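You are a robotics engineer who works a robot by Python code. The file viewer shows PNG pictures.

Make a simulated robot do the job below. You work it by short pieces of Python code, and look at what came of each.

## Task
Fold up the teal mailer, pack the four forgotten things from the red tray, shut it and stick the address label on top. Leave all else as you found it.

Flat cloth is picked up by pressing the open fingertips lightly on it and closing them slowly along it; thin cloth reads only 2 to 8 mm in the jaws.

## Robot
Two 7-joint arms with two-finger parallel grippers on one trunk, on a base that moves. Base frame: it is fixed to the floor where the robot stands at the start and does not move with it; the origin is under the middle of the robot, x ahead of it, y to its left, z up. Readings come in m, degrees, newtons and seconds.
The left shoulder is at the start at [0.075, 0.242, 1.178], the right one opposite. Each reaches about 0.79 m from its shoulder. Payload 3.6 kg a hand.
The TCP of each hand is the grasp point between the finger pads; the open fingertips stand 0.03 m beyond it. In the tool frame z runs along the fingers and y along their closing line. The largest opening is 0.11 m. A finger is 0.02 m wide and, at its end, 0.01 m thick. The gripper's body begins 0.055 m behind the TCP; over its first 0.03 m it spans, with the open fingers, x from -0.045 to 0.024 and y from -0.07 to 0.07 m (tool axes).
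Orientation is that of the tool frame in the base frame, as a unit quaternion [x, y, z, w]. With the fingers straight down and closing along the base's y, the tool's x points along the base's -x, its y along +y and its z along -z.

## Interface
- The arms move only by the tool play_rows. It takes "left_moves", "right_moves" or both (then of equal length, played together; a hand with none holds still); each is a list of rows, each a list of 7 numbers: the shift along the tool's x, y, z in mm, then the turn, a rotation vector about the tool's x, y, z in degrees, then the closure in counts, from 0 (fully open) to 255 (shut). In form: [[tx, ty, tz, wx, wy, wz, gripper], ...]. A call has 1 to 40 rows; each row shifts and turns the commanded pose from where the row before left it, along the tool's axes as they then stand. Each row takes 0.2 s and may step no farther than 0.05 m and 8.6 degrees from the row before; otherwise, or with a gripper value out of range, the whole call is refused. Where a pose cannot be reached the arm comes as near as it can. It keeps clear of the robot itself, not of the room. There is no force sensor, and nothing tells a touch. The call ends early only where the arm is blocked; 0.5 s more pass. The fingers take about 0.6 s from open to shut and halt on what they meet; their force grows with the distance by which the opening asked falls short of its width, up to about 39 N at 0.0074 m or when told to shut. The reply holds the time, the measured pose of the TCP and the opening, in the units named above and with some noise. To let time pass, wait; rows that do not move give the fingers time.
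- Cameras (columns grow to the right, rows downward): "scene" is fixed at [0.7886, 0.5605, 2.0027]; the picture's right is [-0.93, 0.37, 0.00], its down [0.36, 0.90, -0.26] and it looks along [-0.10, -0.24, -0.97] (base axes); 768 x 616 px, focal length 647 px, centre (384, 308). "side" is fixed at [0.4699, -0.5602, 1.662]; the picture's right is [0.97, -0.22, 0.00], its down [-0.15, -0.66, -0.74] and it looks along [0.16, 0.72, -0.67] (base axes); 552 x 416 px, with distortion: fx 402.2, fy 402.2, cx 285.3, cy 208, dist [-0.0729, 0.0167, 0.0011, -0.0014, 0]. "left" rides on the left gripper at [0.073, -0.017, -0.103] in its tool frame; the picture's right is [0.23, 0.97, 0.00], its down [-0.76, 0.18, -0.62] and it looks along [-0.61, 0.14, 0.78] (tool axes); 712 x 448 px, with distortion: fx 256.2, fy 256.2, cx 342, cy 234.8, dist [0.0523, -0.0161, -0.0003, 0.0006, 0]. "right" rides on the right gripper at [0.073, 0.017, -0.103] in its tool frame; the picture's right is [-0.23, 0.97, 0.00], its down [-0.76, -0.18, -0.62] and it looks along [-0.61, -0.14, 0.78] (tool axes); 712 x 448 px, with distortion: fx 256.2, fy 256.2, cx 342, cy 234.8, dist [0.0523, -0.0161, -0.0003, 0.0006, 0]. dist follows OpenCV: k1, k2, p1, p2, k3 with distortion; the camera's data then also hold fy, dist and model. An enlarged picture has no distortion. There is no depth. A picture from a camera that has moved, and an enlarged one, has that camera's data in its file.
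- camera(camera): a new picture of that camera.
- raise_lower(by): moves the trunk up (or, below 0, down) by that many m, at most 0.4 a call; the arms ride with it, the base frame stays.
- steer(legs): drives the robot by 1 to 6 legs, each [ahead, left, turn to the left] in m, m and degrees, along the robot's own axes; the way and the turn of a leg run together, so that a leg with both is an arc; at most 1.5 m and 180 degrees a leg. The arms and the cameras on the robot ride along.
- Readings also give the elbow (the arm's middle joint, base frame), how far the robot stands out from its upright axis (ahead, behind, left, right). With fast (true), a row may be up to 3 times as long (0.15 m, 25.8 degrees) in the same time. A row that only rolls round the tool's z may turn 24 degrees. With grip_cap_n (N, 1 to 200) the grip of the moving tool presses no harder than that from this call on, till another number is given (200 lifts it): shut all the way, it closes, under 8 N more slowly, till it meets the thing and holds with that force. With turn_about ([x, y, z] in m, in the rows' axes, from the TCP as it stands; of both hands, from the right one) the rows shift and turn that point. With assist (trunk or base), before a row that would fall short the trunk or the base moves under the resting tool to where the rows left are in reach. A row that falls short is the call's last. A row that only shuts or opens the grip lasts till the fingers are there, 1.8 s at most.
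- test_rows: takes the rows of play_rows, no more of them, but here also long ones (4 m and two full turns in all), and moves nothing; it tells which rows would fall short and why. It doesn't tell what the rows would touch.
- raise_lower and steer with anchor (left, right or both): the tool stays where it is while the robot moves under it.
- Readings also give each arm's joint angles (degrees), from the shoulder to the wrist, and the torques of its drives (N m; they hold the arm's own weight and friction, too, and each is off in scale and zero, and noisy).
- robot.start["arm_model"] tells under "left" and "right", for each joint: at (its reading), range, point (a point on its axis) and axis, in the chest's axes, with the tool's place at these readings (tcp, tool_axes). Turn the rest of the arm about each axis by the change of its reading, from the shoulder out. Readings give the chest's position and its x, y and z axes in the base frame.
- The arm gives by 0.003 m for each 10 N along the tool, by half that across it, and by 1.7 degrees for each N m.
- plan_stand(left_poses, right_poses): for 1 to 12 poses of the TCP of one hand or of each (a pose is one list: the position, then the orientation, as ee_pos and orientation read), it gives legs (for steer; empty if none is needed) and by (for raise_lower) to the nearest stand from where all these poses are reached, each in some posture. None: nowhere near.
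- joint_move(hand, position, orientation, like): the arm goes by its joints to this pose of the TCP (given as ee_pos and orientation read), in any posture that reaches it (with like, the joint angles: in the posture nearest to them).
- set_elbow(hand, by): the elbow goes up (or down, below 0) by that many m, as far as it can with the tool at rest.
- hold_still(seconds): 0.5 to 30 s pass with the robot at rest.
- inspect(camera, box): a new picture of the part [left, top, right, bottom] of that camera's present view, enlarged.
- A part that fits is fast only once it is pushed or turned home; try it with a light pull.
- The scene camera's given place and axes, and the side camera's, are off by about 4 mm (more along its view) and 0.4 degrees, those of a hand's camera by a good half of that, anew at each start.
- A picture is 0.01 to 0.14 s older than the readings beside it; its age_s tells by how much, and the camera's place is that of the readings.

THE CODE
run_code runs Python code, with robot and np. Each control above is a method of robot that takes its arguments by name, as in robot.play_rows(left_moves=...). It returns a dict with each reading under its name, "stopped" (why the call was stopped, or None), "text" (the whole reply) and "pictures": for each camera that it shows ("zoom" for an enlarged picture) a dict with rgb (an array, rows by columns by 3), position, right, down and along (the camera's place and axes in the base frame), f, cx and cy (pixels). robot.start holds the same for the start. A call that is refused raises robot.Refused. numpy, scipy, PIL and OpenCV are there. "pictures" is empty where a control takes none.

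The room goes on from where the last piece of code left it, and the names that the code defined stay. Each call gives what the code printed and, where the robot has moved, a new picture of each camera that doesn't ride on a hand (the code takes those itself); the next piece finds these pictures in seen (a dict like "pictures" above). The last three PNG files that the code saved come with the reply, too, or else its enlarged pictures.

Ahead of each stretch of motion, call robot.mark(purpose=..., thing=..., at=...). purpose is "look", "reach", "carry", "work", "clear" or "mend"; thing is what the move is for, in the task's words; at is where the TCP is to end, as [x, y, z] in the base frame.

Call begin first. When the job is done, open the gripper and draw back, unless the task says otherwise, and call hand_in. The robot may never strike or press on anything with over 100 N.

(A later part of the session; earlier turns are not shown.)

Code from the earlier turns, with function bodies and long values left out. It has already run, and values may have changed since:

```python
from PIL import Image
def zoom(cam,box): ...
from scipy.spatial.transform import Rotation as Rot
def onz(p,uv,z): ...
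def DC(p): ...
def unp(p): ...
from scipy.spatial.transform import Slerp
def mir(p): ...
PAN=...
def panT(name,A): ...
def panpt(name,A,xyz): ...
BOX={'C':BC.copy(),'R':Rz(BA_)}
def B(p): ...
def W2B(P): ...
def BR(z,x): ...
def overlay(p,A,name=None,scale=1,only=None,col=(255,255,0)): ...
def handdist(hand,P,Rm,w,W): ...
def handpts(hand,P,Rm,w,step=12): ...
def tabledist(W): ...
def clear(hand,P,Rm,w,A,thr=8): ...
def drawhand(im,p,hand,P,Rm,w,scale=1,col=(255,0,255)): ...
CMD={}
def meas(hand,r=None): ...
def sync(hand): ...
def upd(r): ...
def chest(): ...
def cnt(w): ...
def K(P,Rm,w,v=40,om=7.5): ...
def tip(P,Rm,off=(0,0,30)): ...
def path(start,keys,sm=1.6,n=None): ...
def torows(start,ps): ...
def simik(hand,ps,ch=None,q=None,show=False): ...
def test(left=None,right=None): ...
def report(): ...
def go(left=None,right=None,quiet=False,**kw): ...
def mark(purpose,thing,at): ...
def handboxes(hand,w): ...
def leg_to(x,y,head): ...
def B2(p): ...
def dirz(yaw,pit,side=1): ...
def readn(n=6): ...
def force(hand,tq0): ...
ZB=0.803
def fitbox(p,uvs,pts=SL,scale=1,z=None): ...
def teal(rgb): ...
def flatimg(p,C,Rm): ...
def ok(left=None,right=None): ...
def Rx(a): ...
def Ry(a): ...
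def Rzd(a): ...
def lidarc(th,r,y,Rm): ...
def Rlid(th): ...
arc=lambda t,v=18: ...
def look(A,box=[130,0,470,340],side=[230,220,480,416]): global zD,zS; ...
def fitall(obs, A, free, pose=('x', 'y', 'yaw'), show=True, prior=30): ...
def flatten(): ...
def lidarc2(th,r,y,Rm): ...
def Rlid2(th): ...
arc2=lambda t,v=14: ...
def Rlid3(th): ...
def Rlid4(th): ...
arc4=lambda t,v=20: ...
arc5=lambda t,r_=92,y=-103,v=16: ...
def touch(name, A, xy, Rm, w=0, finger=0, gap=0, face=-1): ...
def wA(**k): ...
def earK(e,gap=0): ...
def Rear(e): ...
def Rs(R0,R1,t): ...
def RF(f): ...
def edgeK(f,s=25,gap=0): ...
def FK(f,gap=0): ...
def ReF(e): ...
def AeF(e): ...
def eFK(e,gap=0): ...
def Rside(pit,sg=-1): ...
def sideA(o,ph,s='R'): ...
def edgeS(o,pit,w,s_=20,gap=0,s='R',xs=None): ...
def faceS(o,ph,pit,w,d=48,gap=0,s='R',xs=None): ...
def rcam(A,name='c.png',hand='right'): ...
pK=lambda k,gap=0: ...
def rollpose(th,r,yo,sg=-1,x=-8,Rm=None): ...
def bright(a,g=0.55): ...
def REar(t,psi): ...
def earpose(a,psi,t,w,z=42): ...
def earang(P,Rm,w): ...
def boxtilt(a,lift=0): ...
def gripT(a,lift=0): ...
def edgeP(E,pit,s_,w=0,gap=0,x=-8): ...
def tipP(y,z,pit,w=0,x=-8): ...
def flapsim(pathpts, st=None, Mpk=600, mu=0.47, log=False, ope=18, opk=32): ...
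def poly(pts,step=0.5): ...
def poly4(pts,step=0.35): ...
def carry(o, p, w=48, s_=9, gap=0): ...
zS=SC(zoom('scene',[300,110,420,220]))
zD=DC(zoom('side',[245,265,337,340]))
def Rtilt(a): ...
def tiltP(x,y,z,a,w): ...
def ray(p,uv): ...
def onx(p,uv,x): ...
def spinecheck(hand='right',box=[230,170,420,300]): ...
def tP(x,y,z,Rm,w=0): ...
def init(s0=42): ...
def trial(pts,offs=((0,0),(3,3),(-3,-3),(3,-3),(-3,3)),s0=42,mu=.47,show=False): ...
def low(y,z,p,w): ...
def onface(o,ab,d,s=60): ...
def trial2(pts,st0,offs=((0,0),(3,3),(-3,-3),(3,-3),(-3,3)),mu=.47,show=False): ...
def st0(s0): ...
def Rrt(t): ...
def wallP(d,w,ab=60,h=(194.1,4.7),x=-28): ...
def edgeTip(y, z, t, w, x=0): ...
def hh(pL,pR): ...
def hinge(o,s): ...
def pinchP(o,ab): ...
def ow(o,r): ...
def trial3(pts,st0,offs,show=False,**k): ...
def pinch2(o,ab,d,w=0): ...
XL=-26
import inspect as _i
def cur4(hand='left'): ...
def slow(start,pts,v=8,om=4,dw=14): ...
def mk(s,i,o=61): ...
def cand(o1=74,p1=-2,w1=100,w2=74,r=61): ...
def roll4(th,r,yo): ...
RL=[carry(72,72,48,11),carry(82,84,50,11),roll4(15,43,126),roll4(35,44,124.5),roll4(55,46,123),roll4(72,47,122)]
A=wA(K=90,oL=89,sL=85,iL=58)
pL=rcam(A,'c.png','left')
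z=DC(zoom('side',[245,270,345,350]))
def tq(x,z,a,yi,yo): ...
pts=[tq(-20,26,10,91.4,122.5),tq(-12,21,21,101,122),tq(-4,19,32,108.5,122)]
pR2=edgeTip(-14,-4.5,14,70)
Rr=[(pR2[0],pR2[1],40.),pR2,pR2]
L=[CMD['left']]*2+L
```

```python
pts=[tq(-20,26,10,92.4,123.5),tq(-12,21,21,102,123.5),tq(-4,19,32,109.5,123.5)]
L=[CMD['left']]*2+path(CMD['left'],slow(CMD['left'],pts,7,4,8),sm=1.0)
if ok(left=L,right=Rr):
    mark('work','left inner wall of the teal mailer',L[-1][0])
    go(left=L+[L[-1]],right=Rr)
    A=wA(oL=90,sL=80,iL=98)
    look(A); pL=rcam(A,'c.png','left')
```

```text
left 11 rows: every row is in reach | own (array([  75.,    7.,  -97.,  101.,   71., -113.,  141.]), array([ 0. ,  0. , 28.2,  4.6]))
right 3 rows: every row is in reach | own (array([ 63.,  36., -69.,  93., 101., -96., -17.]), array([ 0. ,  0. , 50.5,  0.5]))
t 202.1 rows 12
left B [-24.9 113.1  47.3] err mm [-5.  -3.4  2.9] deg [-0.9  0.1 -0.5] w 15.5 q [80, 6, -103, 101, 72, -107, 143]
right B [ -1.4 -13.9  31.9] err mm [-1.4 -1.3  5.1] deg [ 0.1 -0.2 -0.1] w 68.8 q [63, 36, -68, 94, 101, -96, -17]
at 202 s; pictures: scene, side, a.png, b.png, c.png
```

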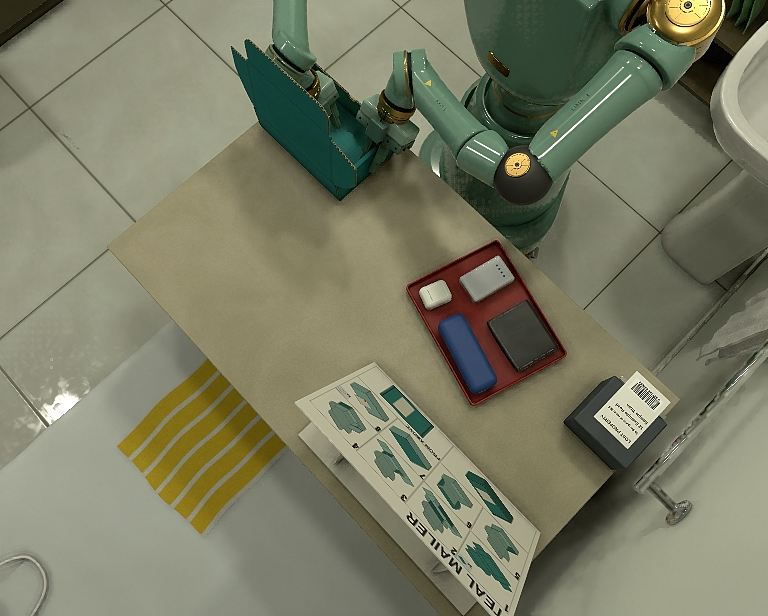

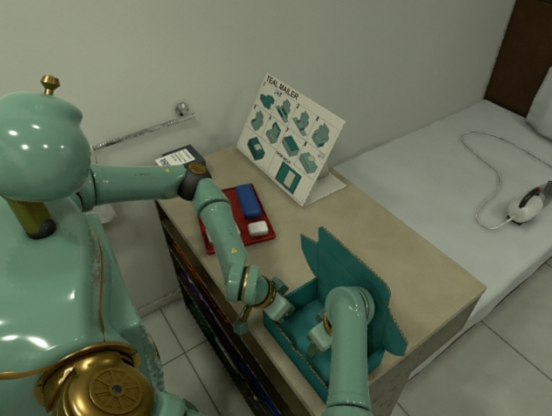

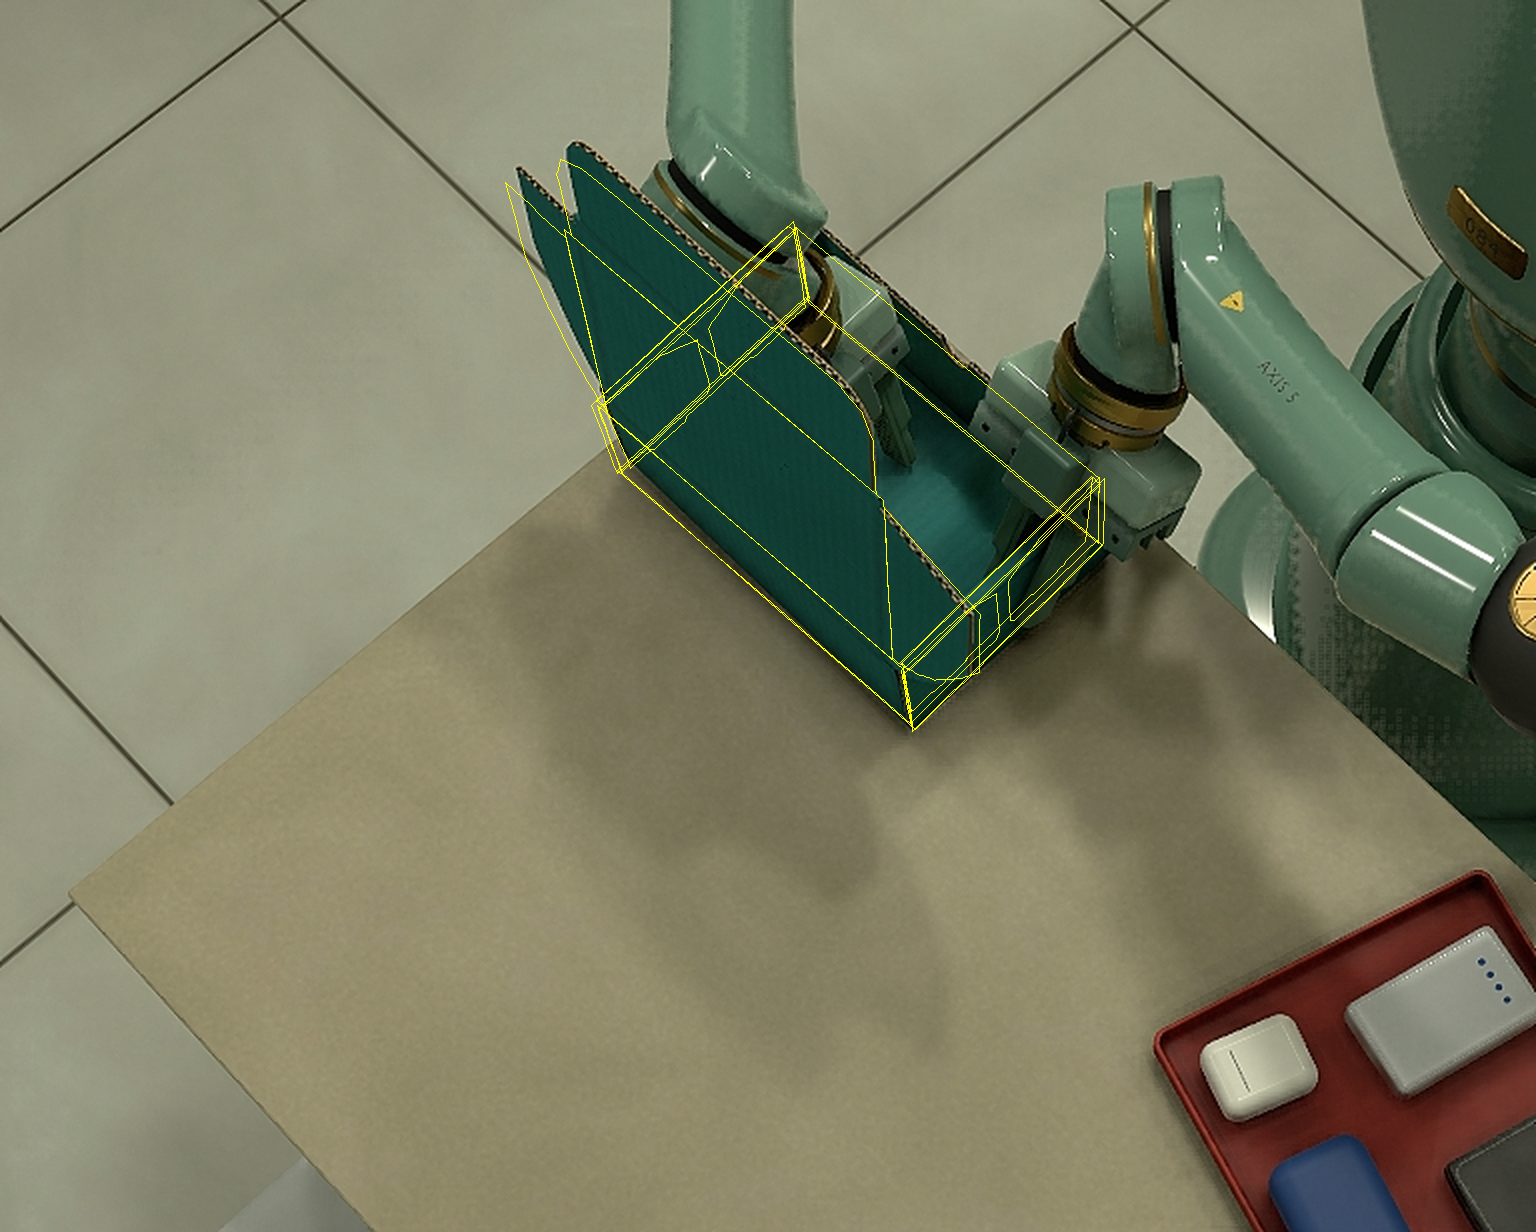

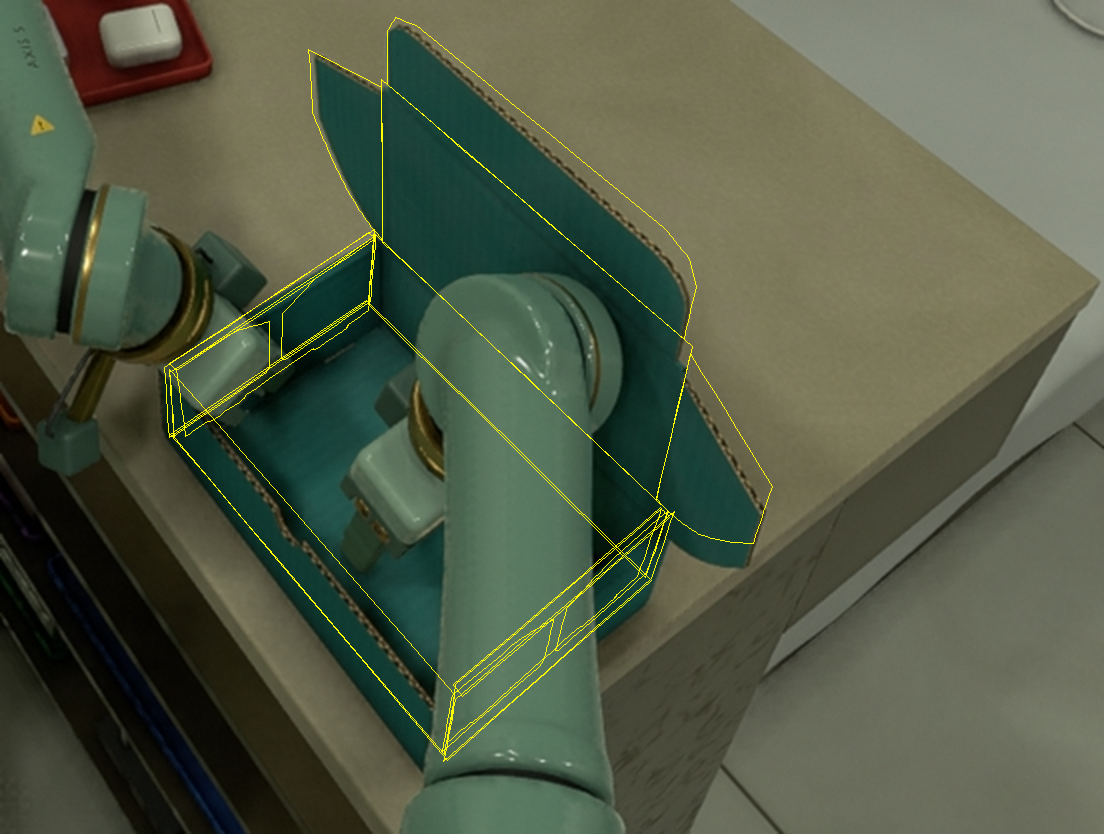

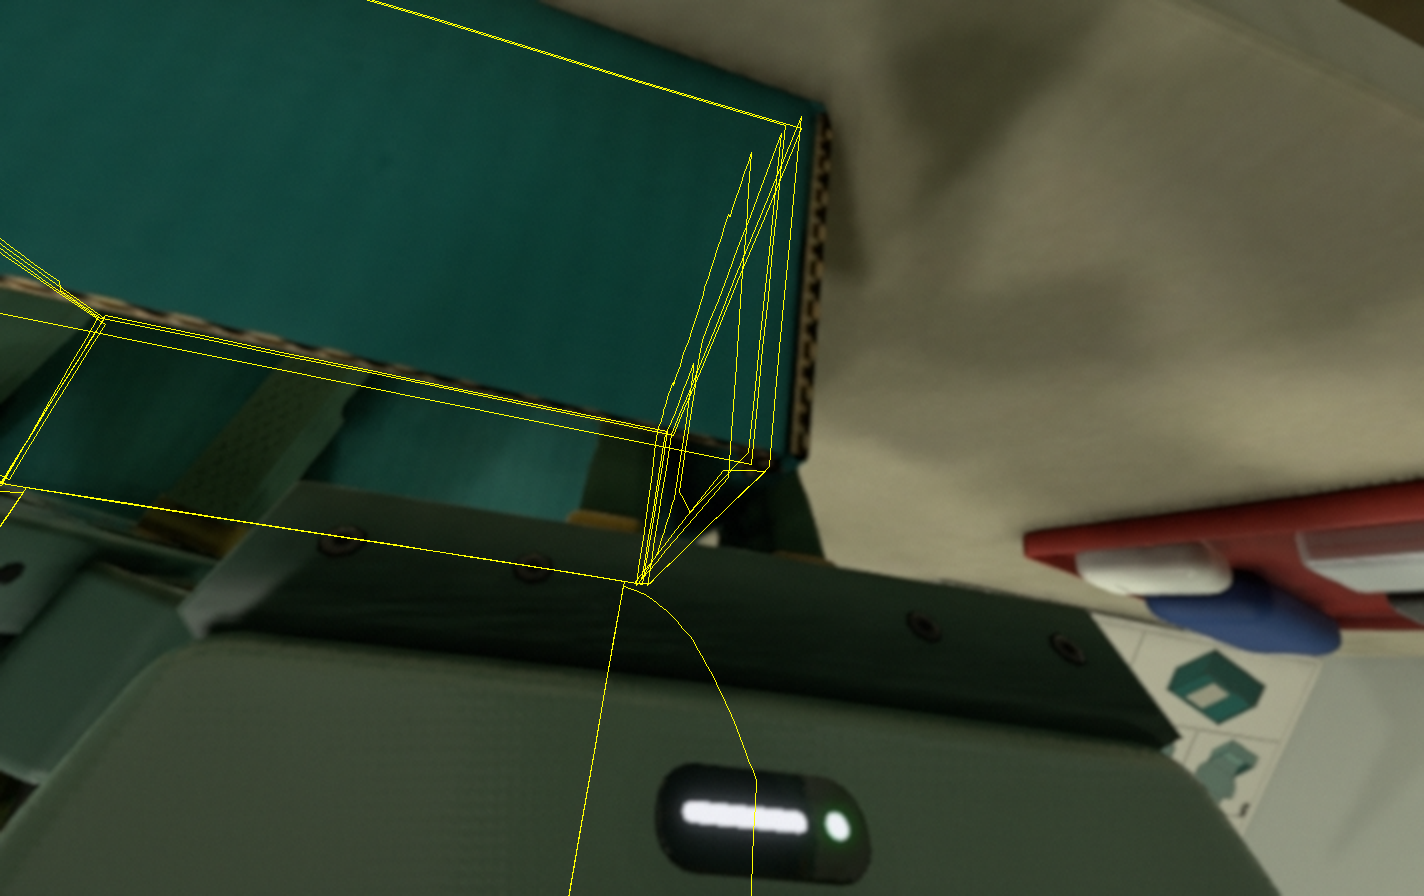

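```python
print(PAN['wR'][3],PAN['tuck'][3],PAN['F'][3],PAN['lid'][3])
obs=[(zS,2,'wR',(297.5,-169,-1.3),(519,170)),(zS,2,'wL',(297.5,169,-1.3),(970,612)),(zD,2,'wL',(297.5,169),(316,56)),(zD,2,'wR',(297.5,-169),(764,510)),
(zD,2,'lid',(297.5,107),(381,91)),(zD,2,'lid',(297.5,-107),(681,362)),(zS,2,'K',(76.5,118,-2.7),(912,729)),
(pL,2,'oL',(-76.5,189.5,-1.3),(799,459)),(pL,2,'oL',(-76.5,118,-1.3),(824,115)),(zD,2,'F',(-147.5,0),(302,545))]
BOX0=dict(C=BOX['C'].copy(),R=BOX['R'].copy())
A=fitall(obs[:-1],wA(wL=0),['K','lid','wR','wL'])
overlay(zS,A,'a.png',2);overlay(zD,A,'b.png',2);overlay(pL,A,'c.png',2);report()
```

```text
[(150, -107), (152, -117), (158, -128), (167, -139), (180, -149), (195, -159), (213, -169), (269, -169), (291, -107)] [(297.5, 102), (340, 102), (355, 96), (362, 80), (362, -80), (355, -96), (340, -102), (297.5, -102)] [(-76.5, -115), (-76.5, 115), (-147.5, 115), (-147.5, -115)] [(148, -107), (148, 107), (297.5, 107), (297.5, -107)]
pose {'x': -6.3, 'y': -2.9, 'yaw': -1.9} {'K': 50.5, 'wR': 14.9, 'lid': 58.8, 'eKL': 90.0, 'eKR': 90.0, 'F': 89.5, 'eFL': 90.0, 'eFR': 90.0, 'oR': 90.0, 'sR': 80.0, 'iR': 100.0, 'oL': 90.0, 'sL': 80.0, 'iL': 98.0, 'wL': 2.5} T [0.1051 0.1305 0.803 ] yaw 23.6 
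res [[-2.0, -1.0], [2.0, 0.0], [-2.0, -9.0], [-5.0, -9.0], [7.0, 18.0], [2.0, 21.0], [3.0, -3.0], [-0.0, 9.0], [-0.0, -1.0]]
left B [-21.7 112.4  47.3] err mm [-4.9 -3.5  2.9] deg [-0.9  0.1 -0.5] w 15.5 q [80, 6, -103, 101, 72, -107, 143]
right B [  5.9 -13.8  31.9] err mm [-1.4 -1.4  5.1] deg [ 0.1 -0.2 -0.1] w 68.8 q [63, 36, -68, 94, 101, -96, -17]
at 202 s; pictures: a.png, b.png, c.png
```

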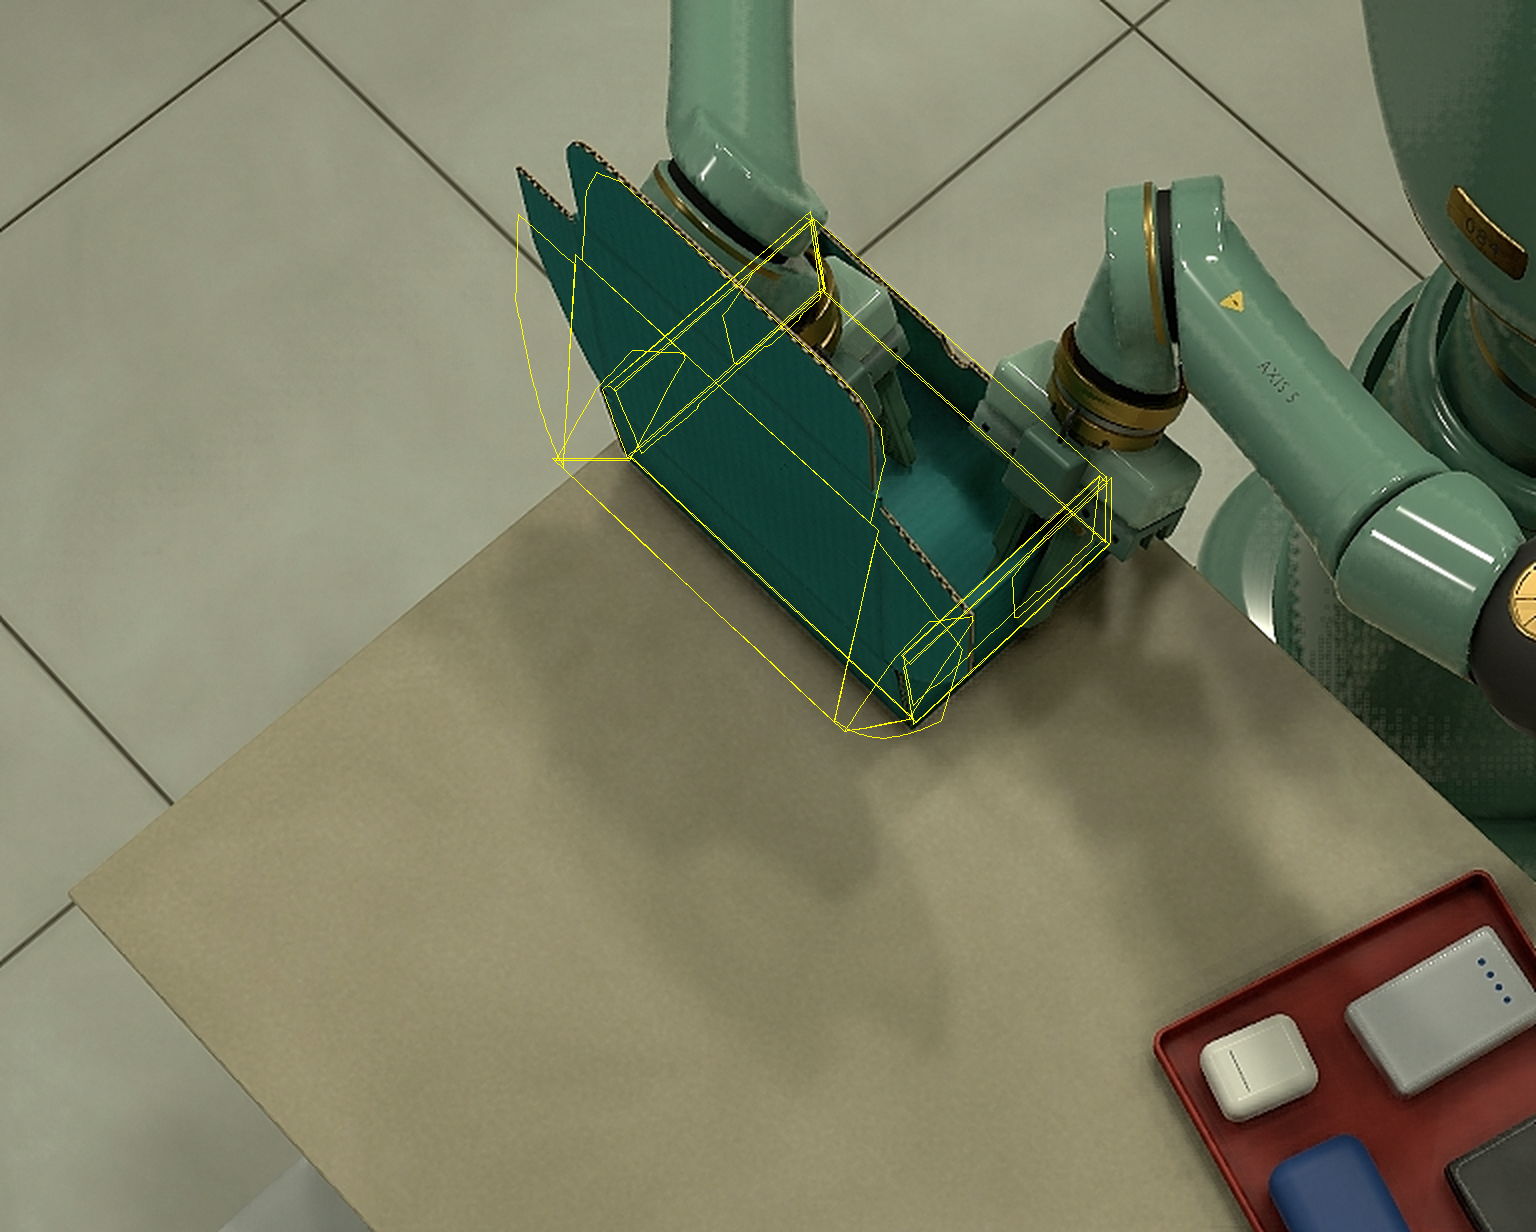

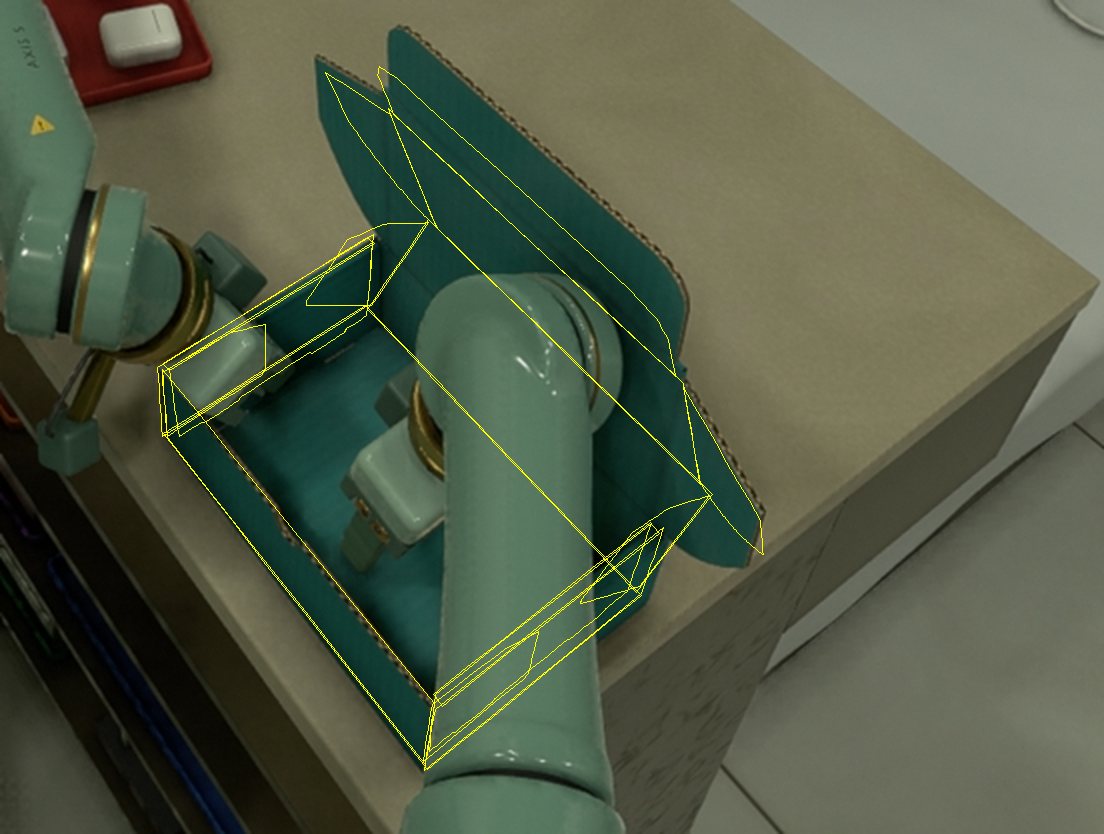

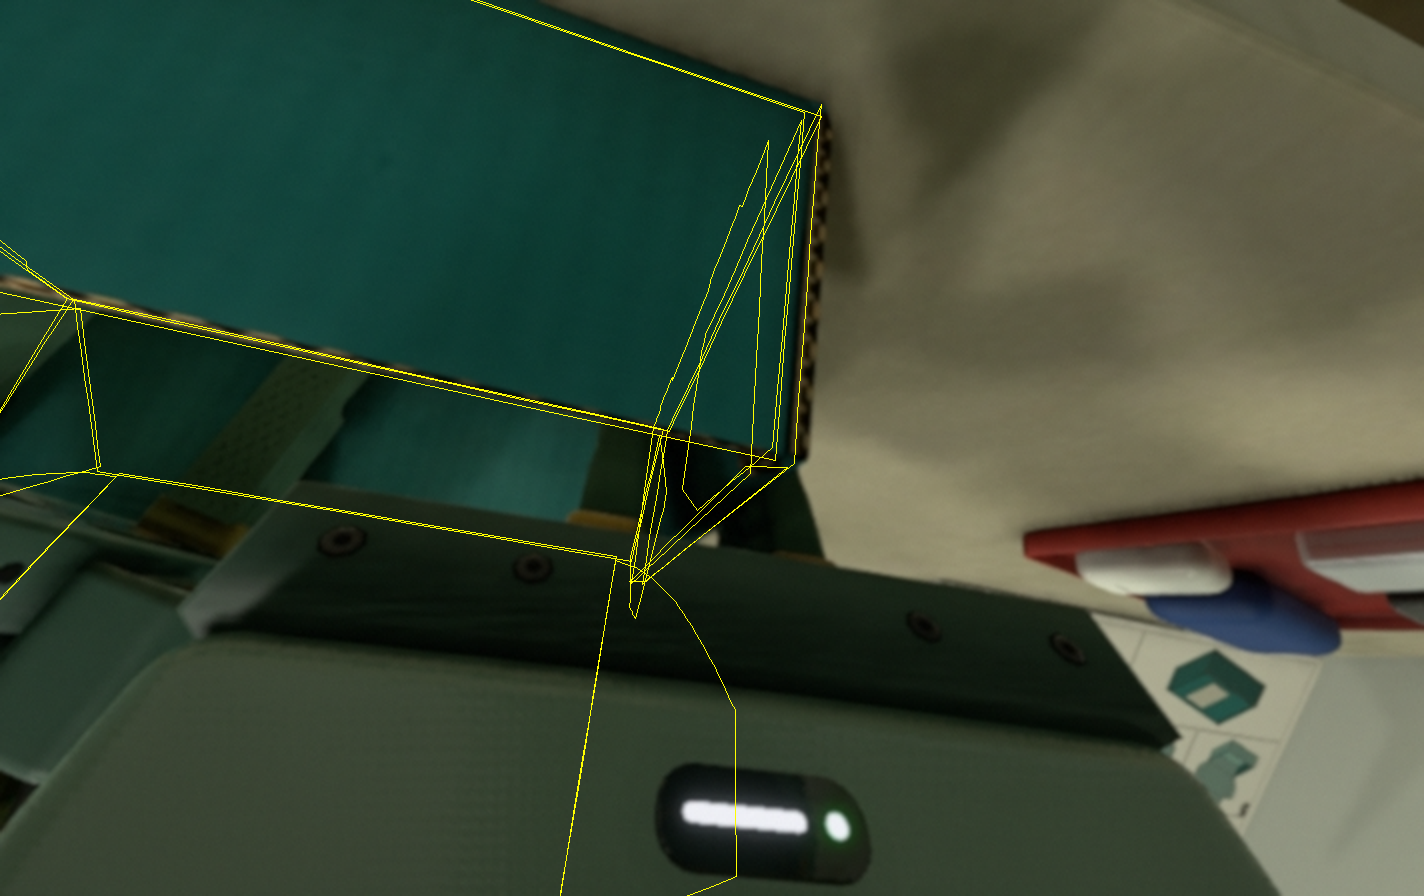

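```python
BOX.update(C=BOX0['C'].copy(),R=BOX0['R'].copy())
obs=[(zS,2,'wR',(269,-169,-1.3),(519,170)),(zS,2,'wL',(269,169,-1.3),(970,612)),(zD,2,'wL',(269,169),(316,56)),(zD,2,'wR',(269,-169),(764,510)),
(zD,2,'wL',(291,107),(381,93)),(zD,2,'wR',(291,-107),(683,368)),(zS,2,'K',(76.5,118,-2.7),(912,729)),
(pL,2,'oL',(-76.5,189.5,-1.3),(799,459)),(pL,2,'oL',(-76.5,118,-1.3),(824,115))]
A=fitall(obs,wA(wL=0,K=90,lid=4.5,wR=11),['K','lid','wR','wL'])
overlay(zS,A,'a.png',2);overlay(zD,A,'b.png',2);report()
z=DC(zoom('side',[255,280,335,340]));z['rgb']=bright(z['rgb'],.45);overlay(z,A,'c.png',2,only=['base'])
```

```text
pose {'x': -6.9, 'y': -3.9, 'yaw': -2.3} {'K': 81.4, 'wR': 11.5, 'lid': 16.2, 'eKL': 90.0, 'eKR': 90.0, 'F': 89.5, 'eFL': 90.0, 'eFR': 90.0, 'oR': 90.0, 'sR': 80.0, 'iR': 100.0, 'oL': 90.0, 'sL': 80.0, 'iL': 98.0, 'wL': 1.9} T [0.1042 0.1298 0.803 ] yaw 23.2 
res [[-2.0, -1.0], [2.0, 3.0], [-2.0, -2.0], [-4.0, -3.0], [4.0, 0.0], [-1.0, 3.0], [1.0, -5.0], [-1.0, 9.0], [-0.0, -2.0]]
left B [-21.6 112.9  47.3] err mm [-4.9 -3.6  2.9] deg [-0.9  0.1 -0.5] w 15.5 q [80, 6, -103, 101, 72, -107, 143]
right B [  7.  -13.1  31.9] err mm [-1.4 -1.4  5.1] deg [ 0.1 -0.2 -0.1] w 68.8 q [63, 36, -68, 94, 101, -96, -17]
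at 202 s; pictures: a.png, b.png, c.png
```

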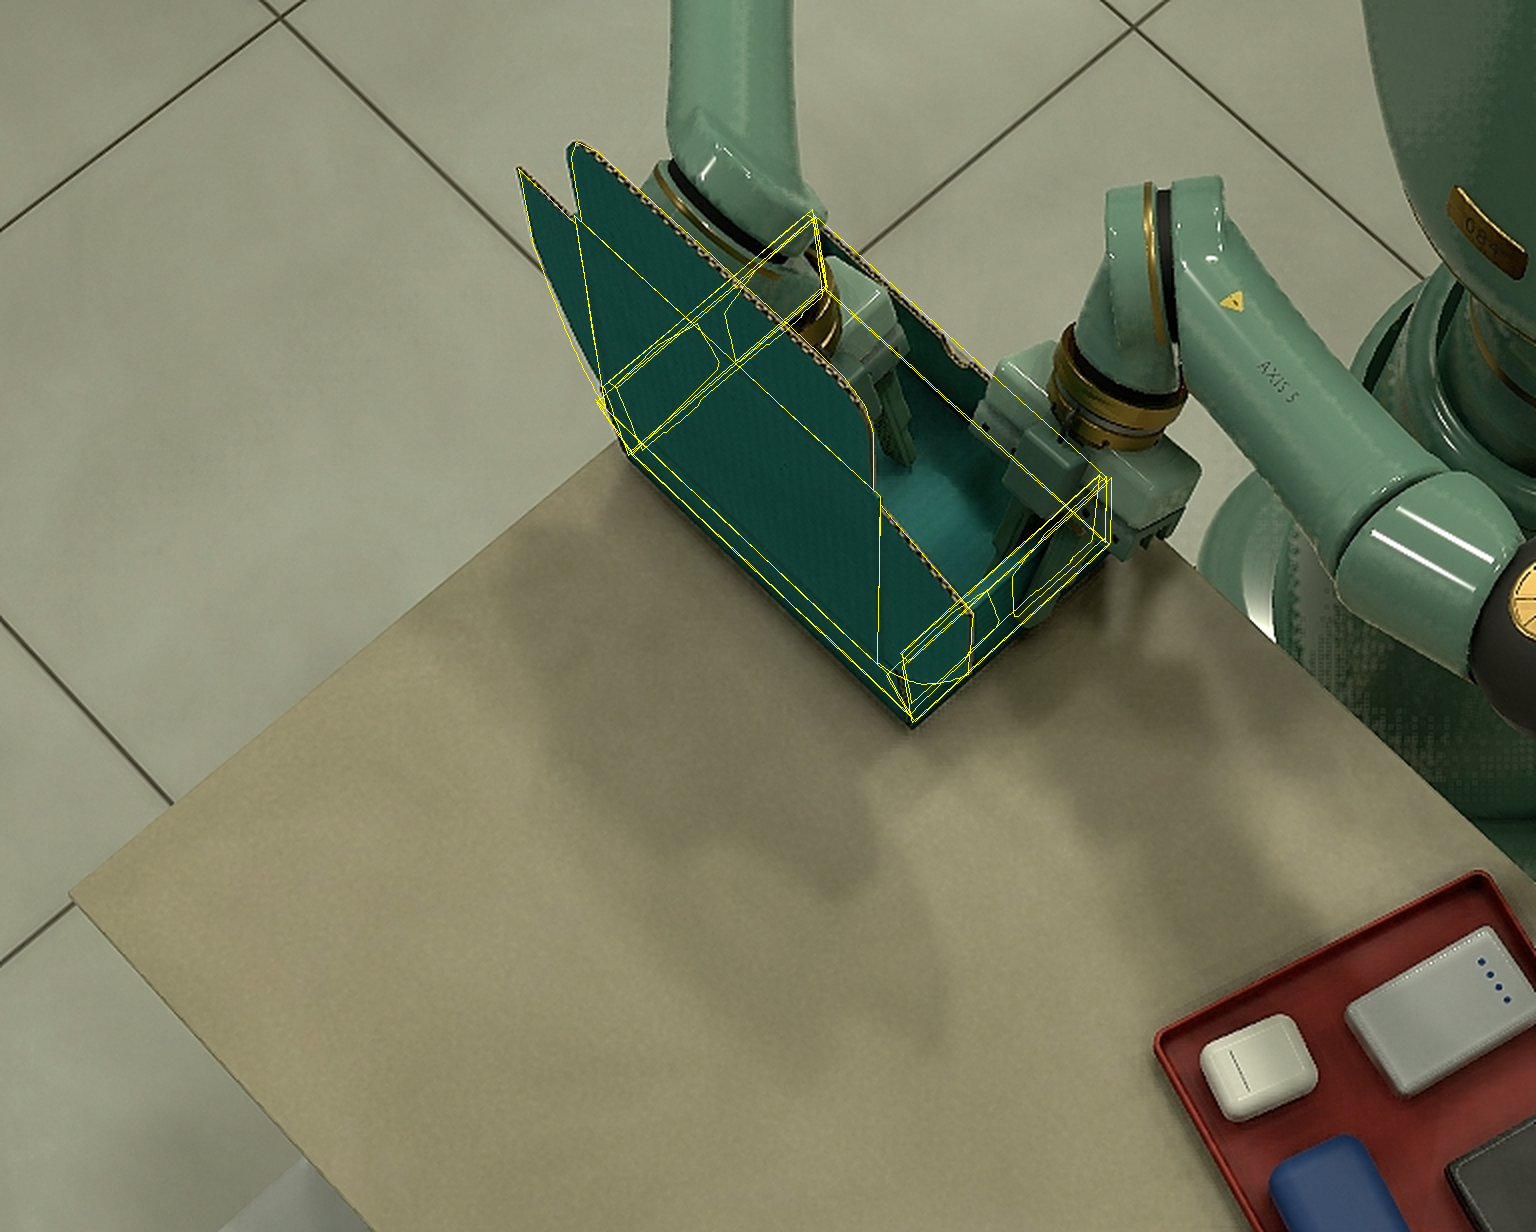

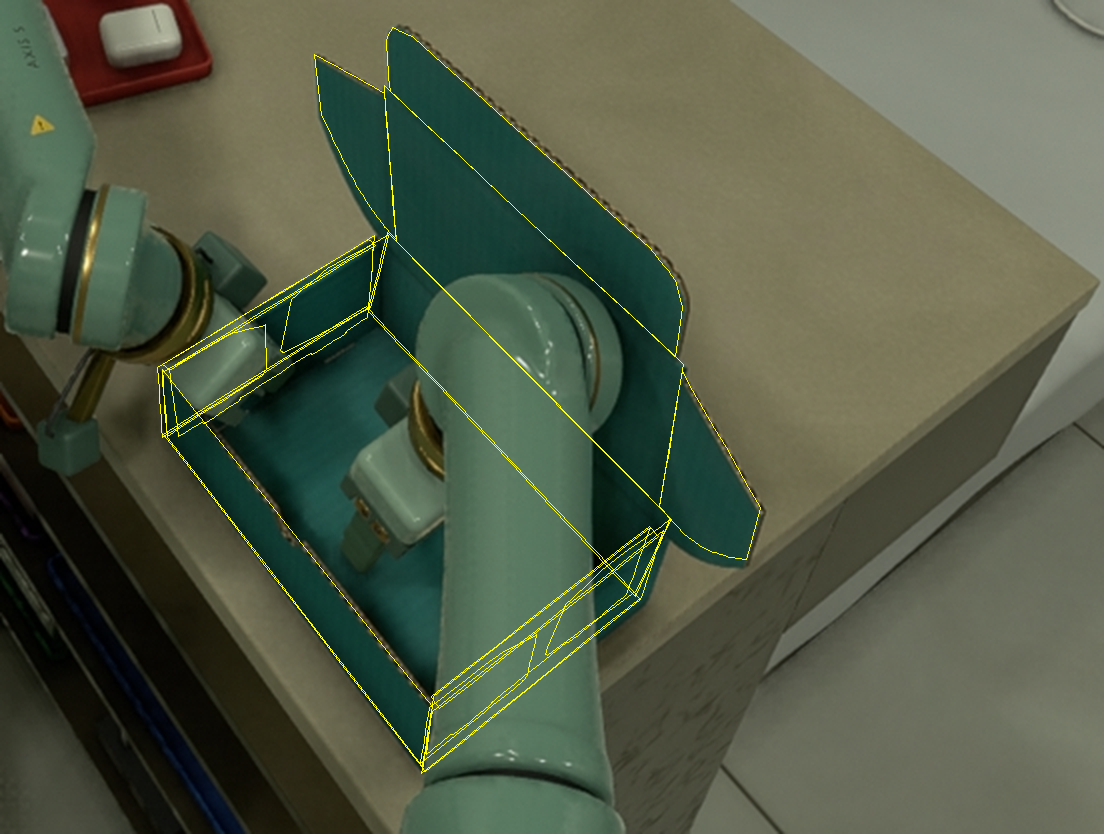

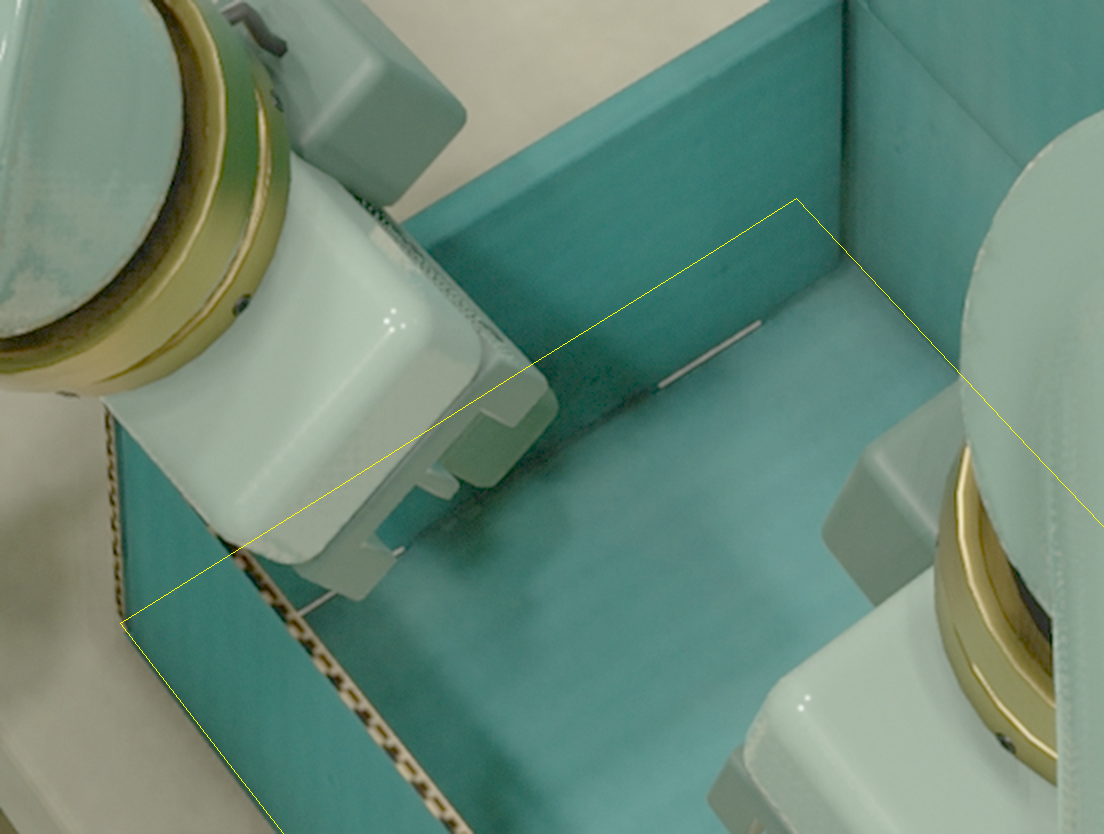

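```python
def onzB(p,uv,zb,s=2):
    return W2B(onz(p,(np.array(uv,float)+.5)/s-.5,ZB+zb/1000)).round(1)
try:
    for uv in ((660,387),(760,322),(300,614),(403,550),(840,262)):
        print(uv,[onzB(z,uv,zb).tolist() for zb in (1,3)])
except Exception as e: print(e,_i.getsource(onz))
for uv in ((843,5),(420,215),(770,0),(440,245)): print('top',onzB(z,uv,74))
z2=DC(zoom('side',[285,270,345,315]));z2['rgb']=bright(z2['rgb'],.45);overlay(z2,wA(K=90,lid=8),'a.png',2,only=['base','sL','iL','K'])
pR=rcam(wA(K=90,lid=8),'b.png','right')
```

```text
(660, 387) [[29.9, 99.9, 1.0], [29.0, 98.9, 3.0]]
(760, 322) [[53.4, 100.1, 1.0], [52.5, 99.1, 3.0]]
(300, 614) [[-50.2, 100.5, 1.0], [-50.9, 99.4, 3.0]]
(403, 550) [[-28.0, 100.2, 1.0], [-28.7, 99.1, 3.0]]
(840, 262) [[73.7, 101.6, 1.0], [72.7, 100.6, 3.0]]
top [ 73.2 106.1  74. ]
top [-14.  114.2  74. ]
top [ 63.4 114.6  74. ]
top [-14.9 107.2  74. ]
at 202 s; pictures: a.png, b.png
```

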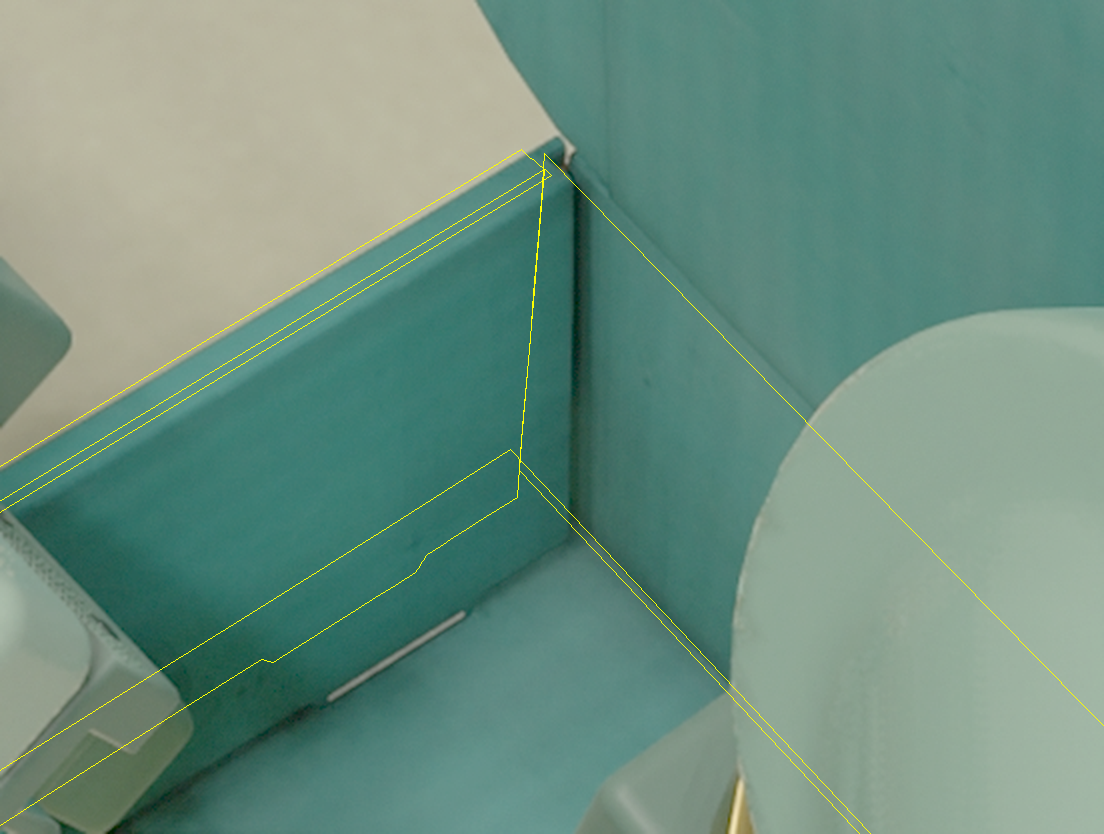

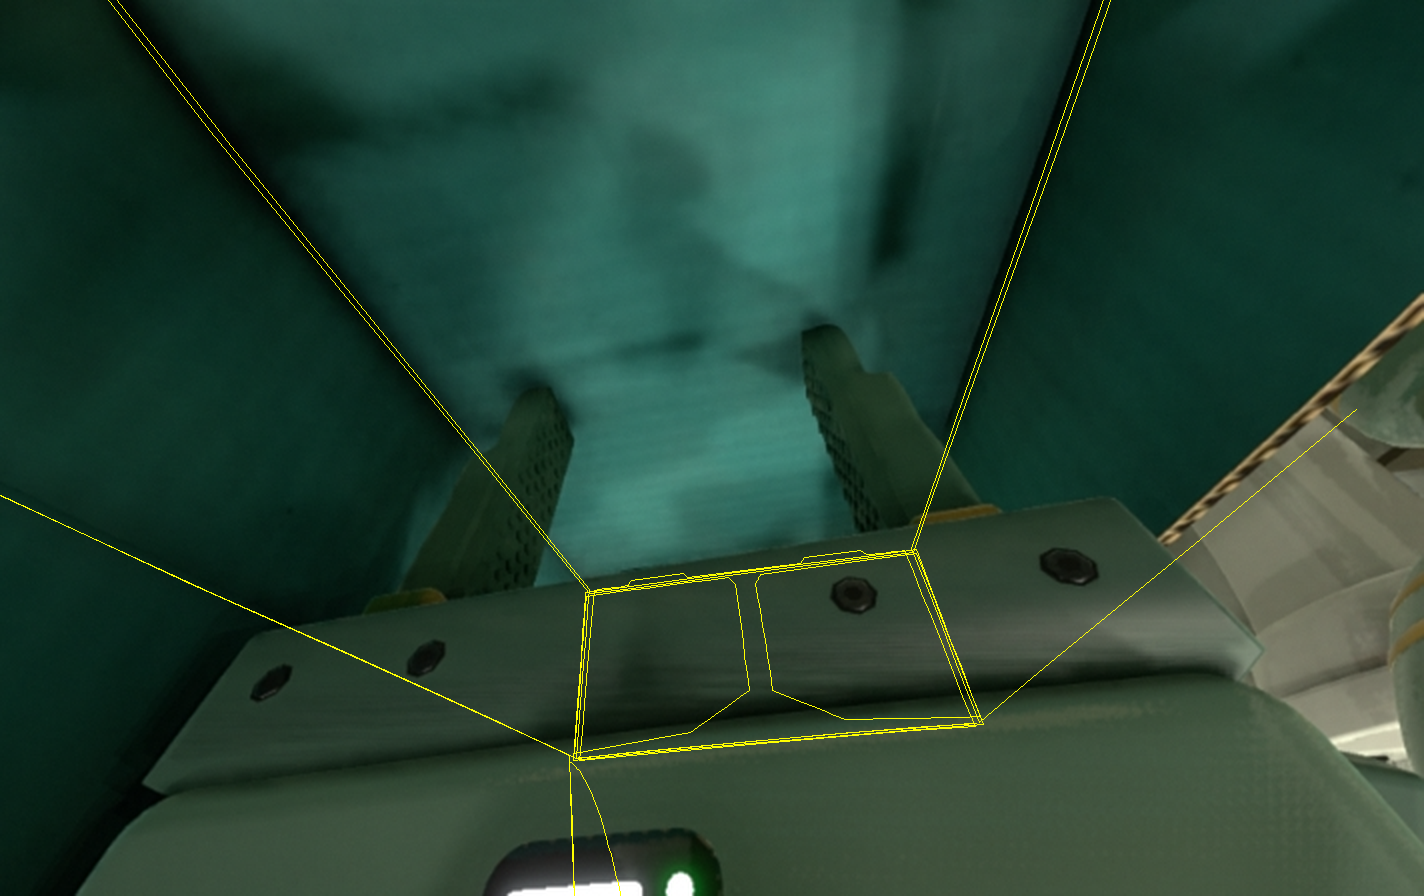

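```python
A=wA(K=90,lid=8)
P,Rm,w=CMD['left'];Rn=Rtilt(32)
def rel(P,d): return P+BOX['R']@np.array(d,float)/1000
P1=rel(P,(0.5,2,-2))
L=[(rel(P,(0,1,-1)),Slerp([0,1],Rot.from_matrix([Rm,Rn]))(.5).as_matrix(),0.),(P1,Rn,0.),(P1,Rn,0.)]+[(rel(P1,(1.0*k/5,0,-15*k/5)),Rn,0.) for k in range(1,6)]
L+=[L[-1]]*2
if ok(left=L):
    mark('work','tabs of the left inner wall',L[-1][0])
    go(left=L,grip_cap_n=11)
    z2=DC(zoom('side',[285,270,345,315]));z2['rgb']=bright(z2['rgb'],.45);overlay(z2,A,'a.png',2,only=['base'])
    pL=rcam(A,'b.png','left')
```

```text
left 10 rows: every row is in reach | own (array([  61.,    8.,  -85.,   99.,   60., -116.,  128.]), array([ 0. ,  0. , 30.2,  2.7]))
t 204.2 rows 10
left B [-17.1 114.1  37.5] err mm [-2.  -4.3 10.1] deg [-0.8 -0.4 -0.1] w 14.4 q [79, 7, -103, 100, 69, -104, 140]
right B [  6.9 -12.9  31.9] err mm [-1.4 -1.3  5.1] deg [ 0.1 -0.2 -0.1] w 68.9 q [63, 36, -68, 94, 101, -96, -17]
at 204 s; pictures: scene, side, a.png, b.png
```

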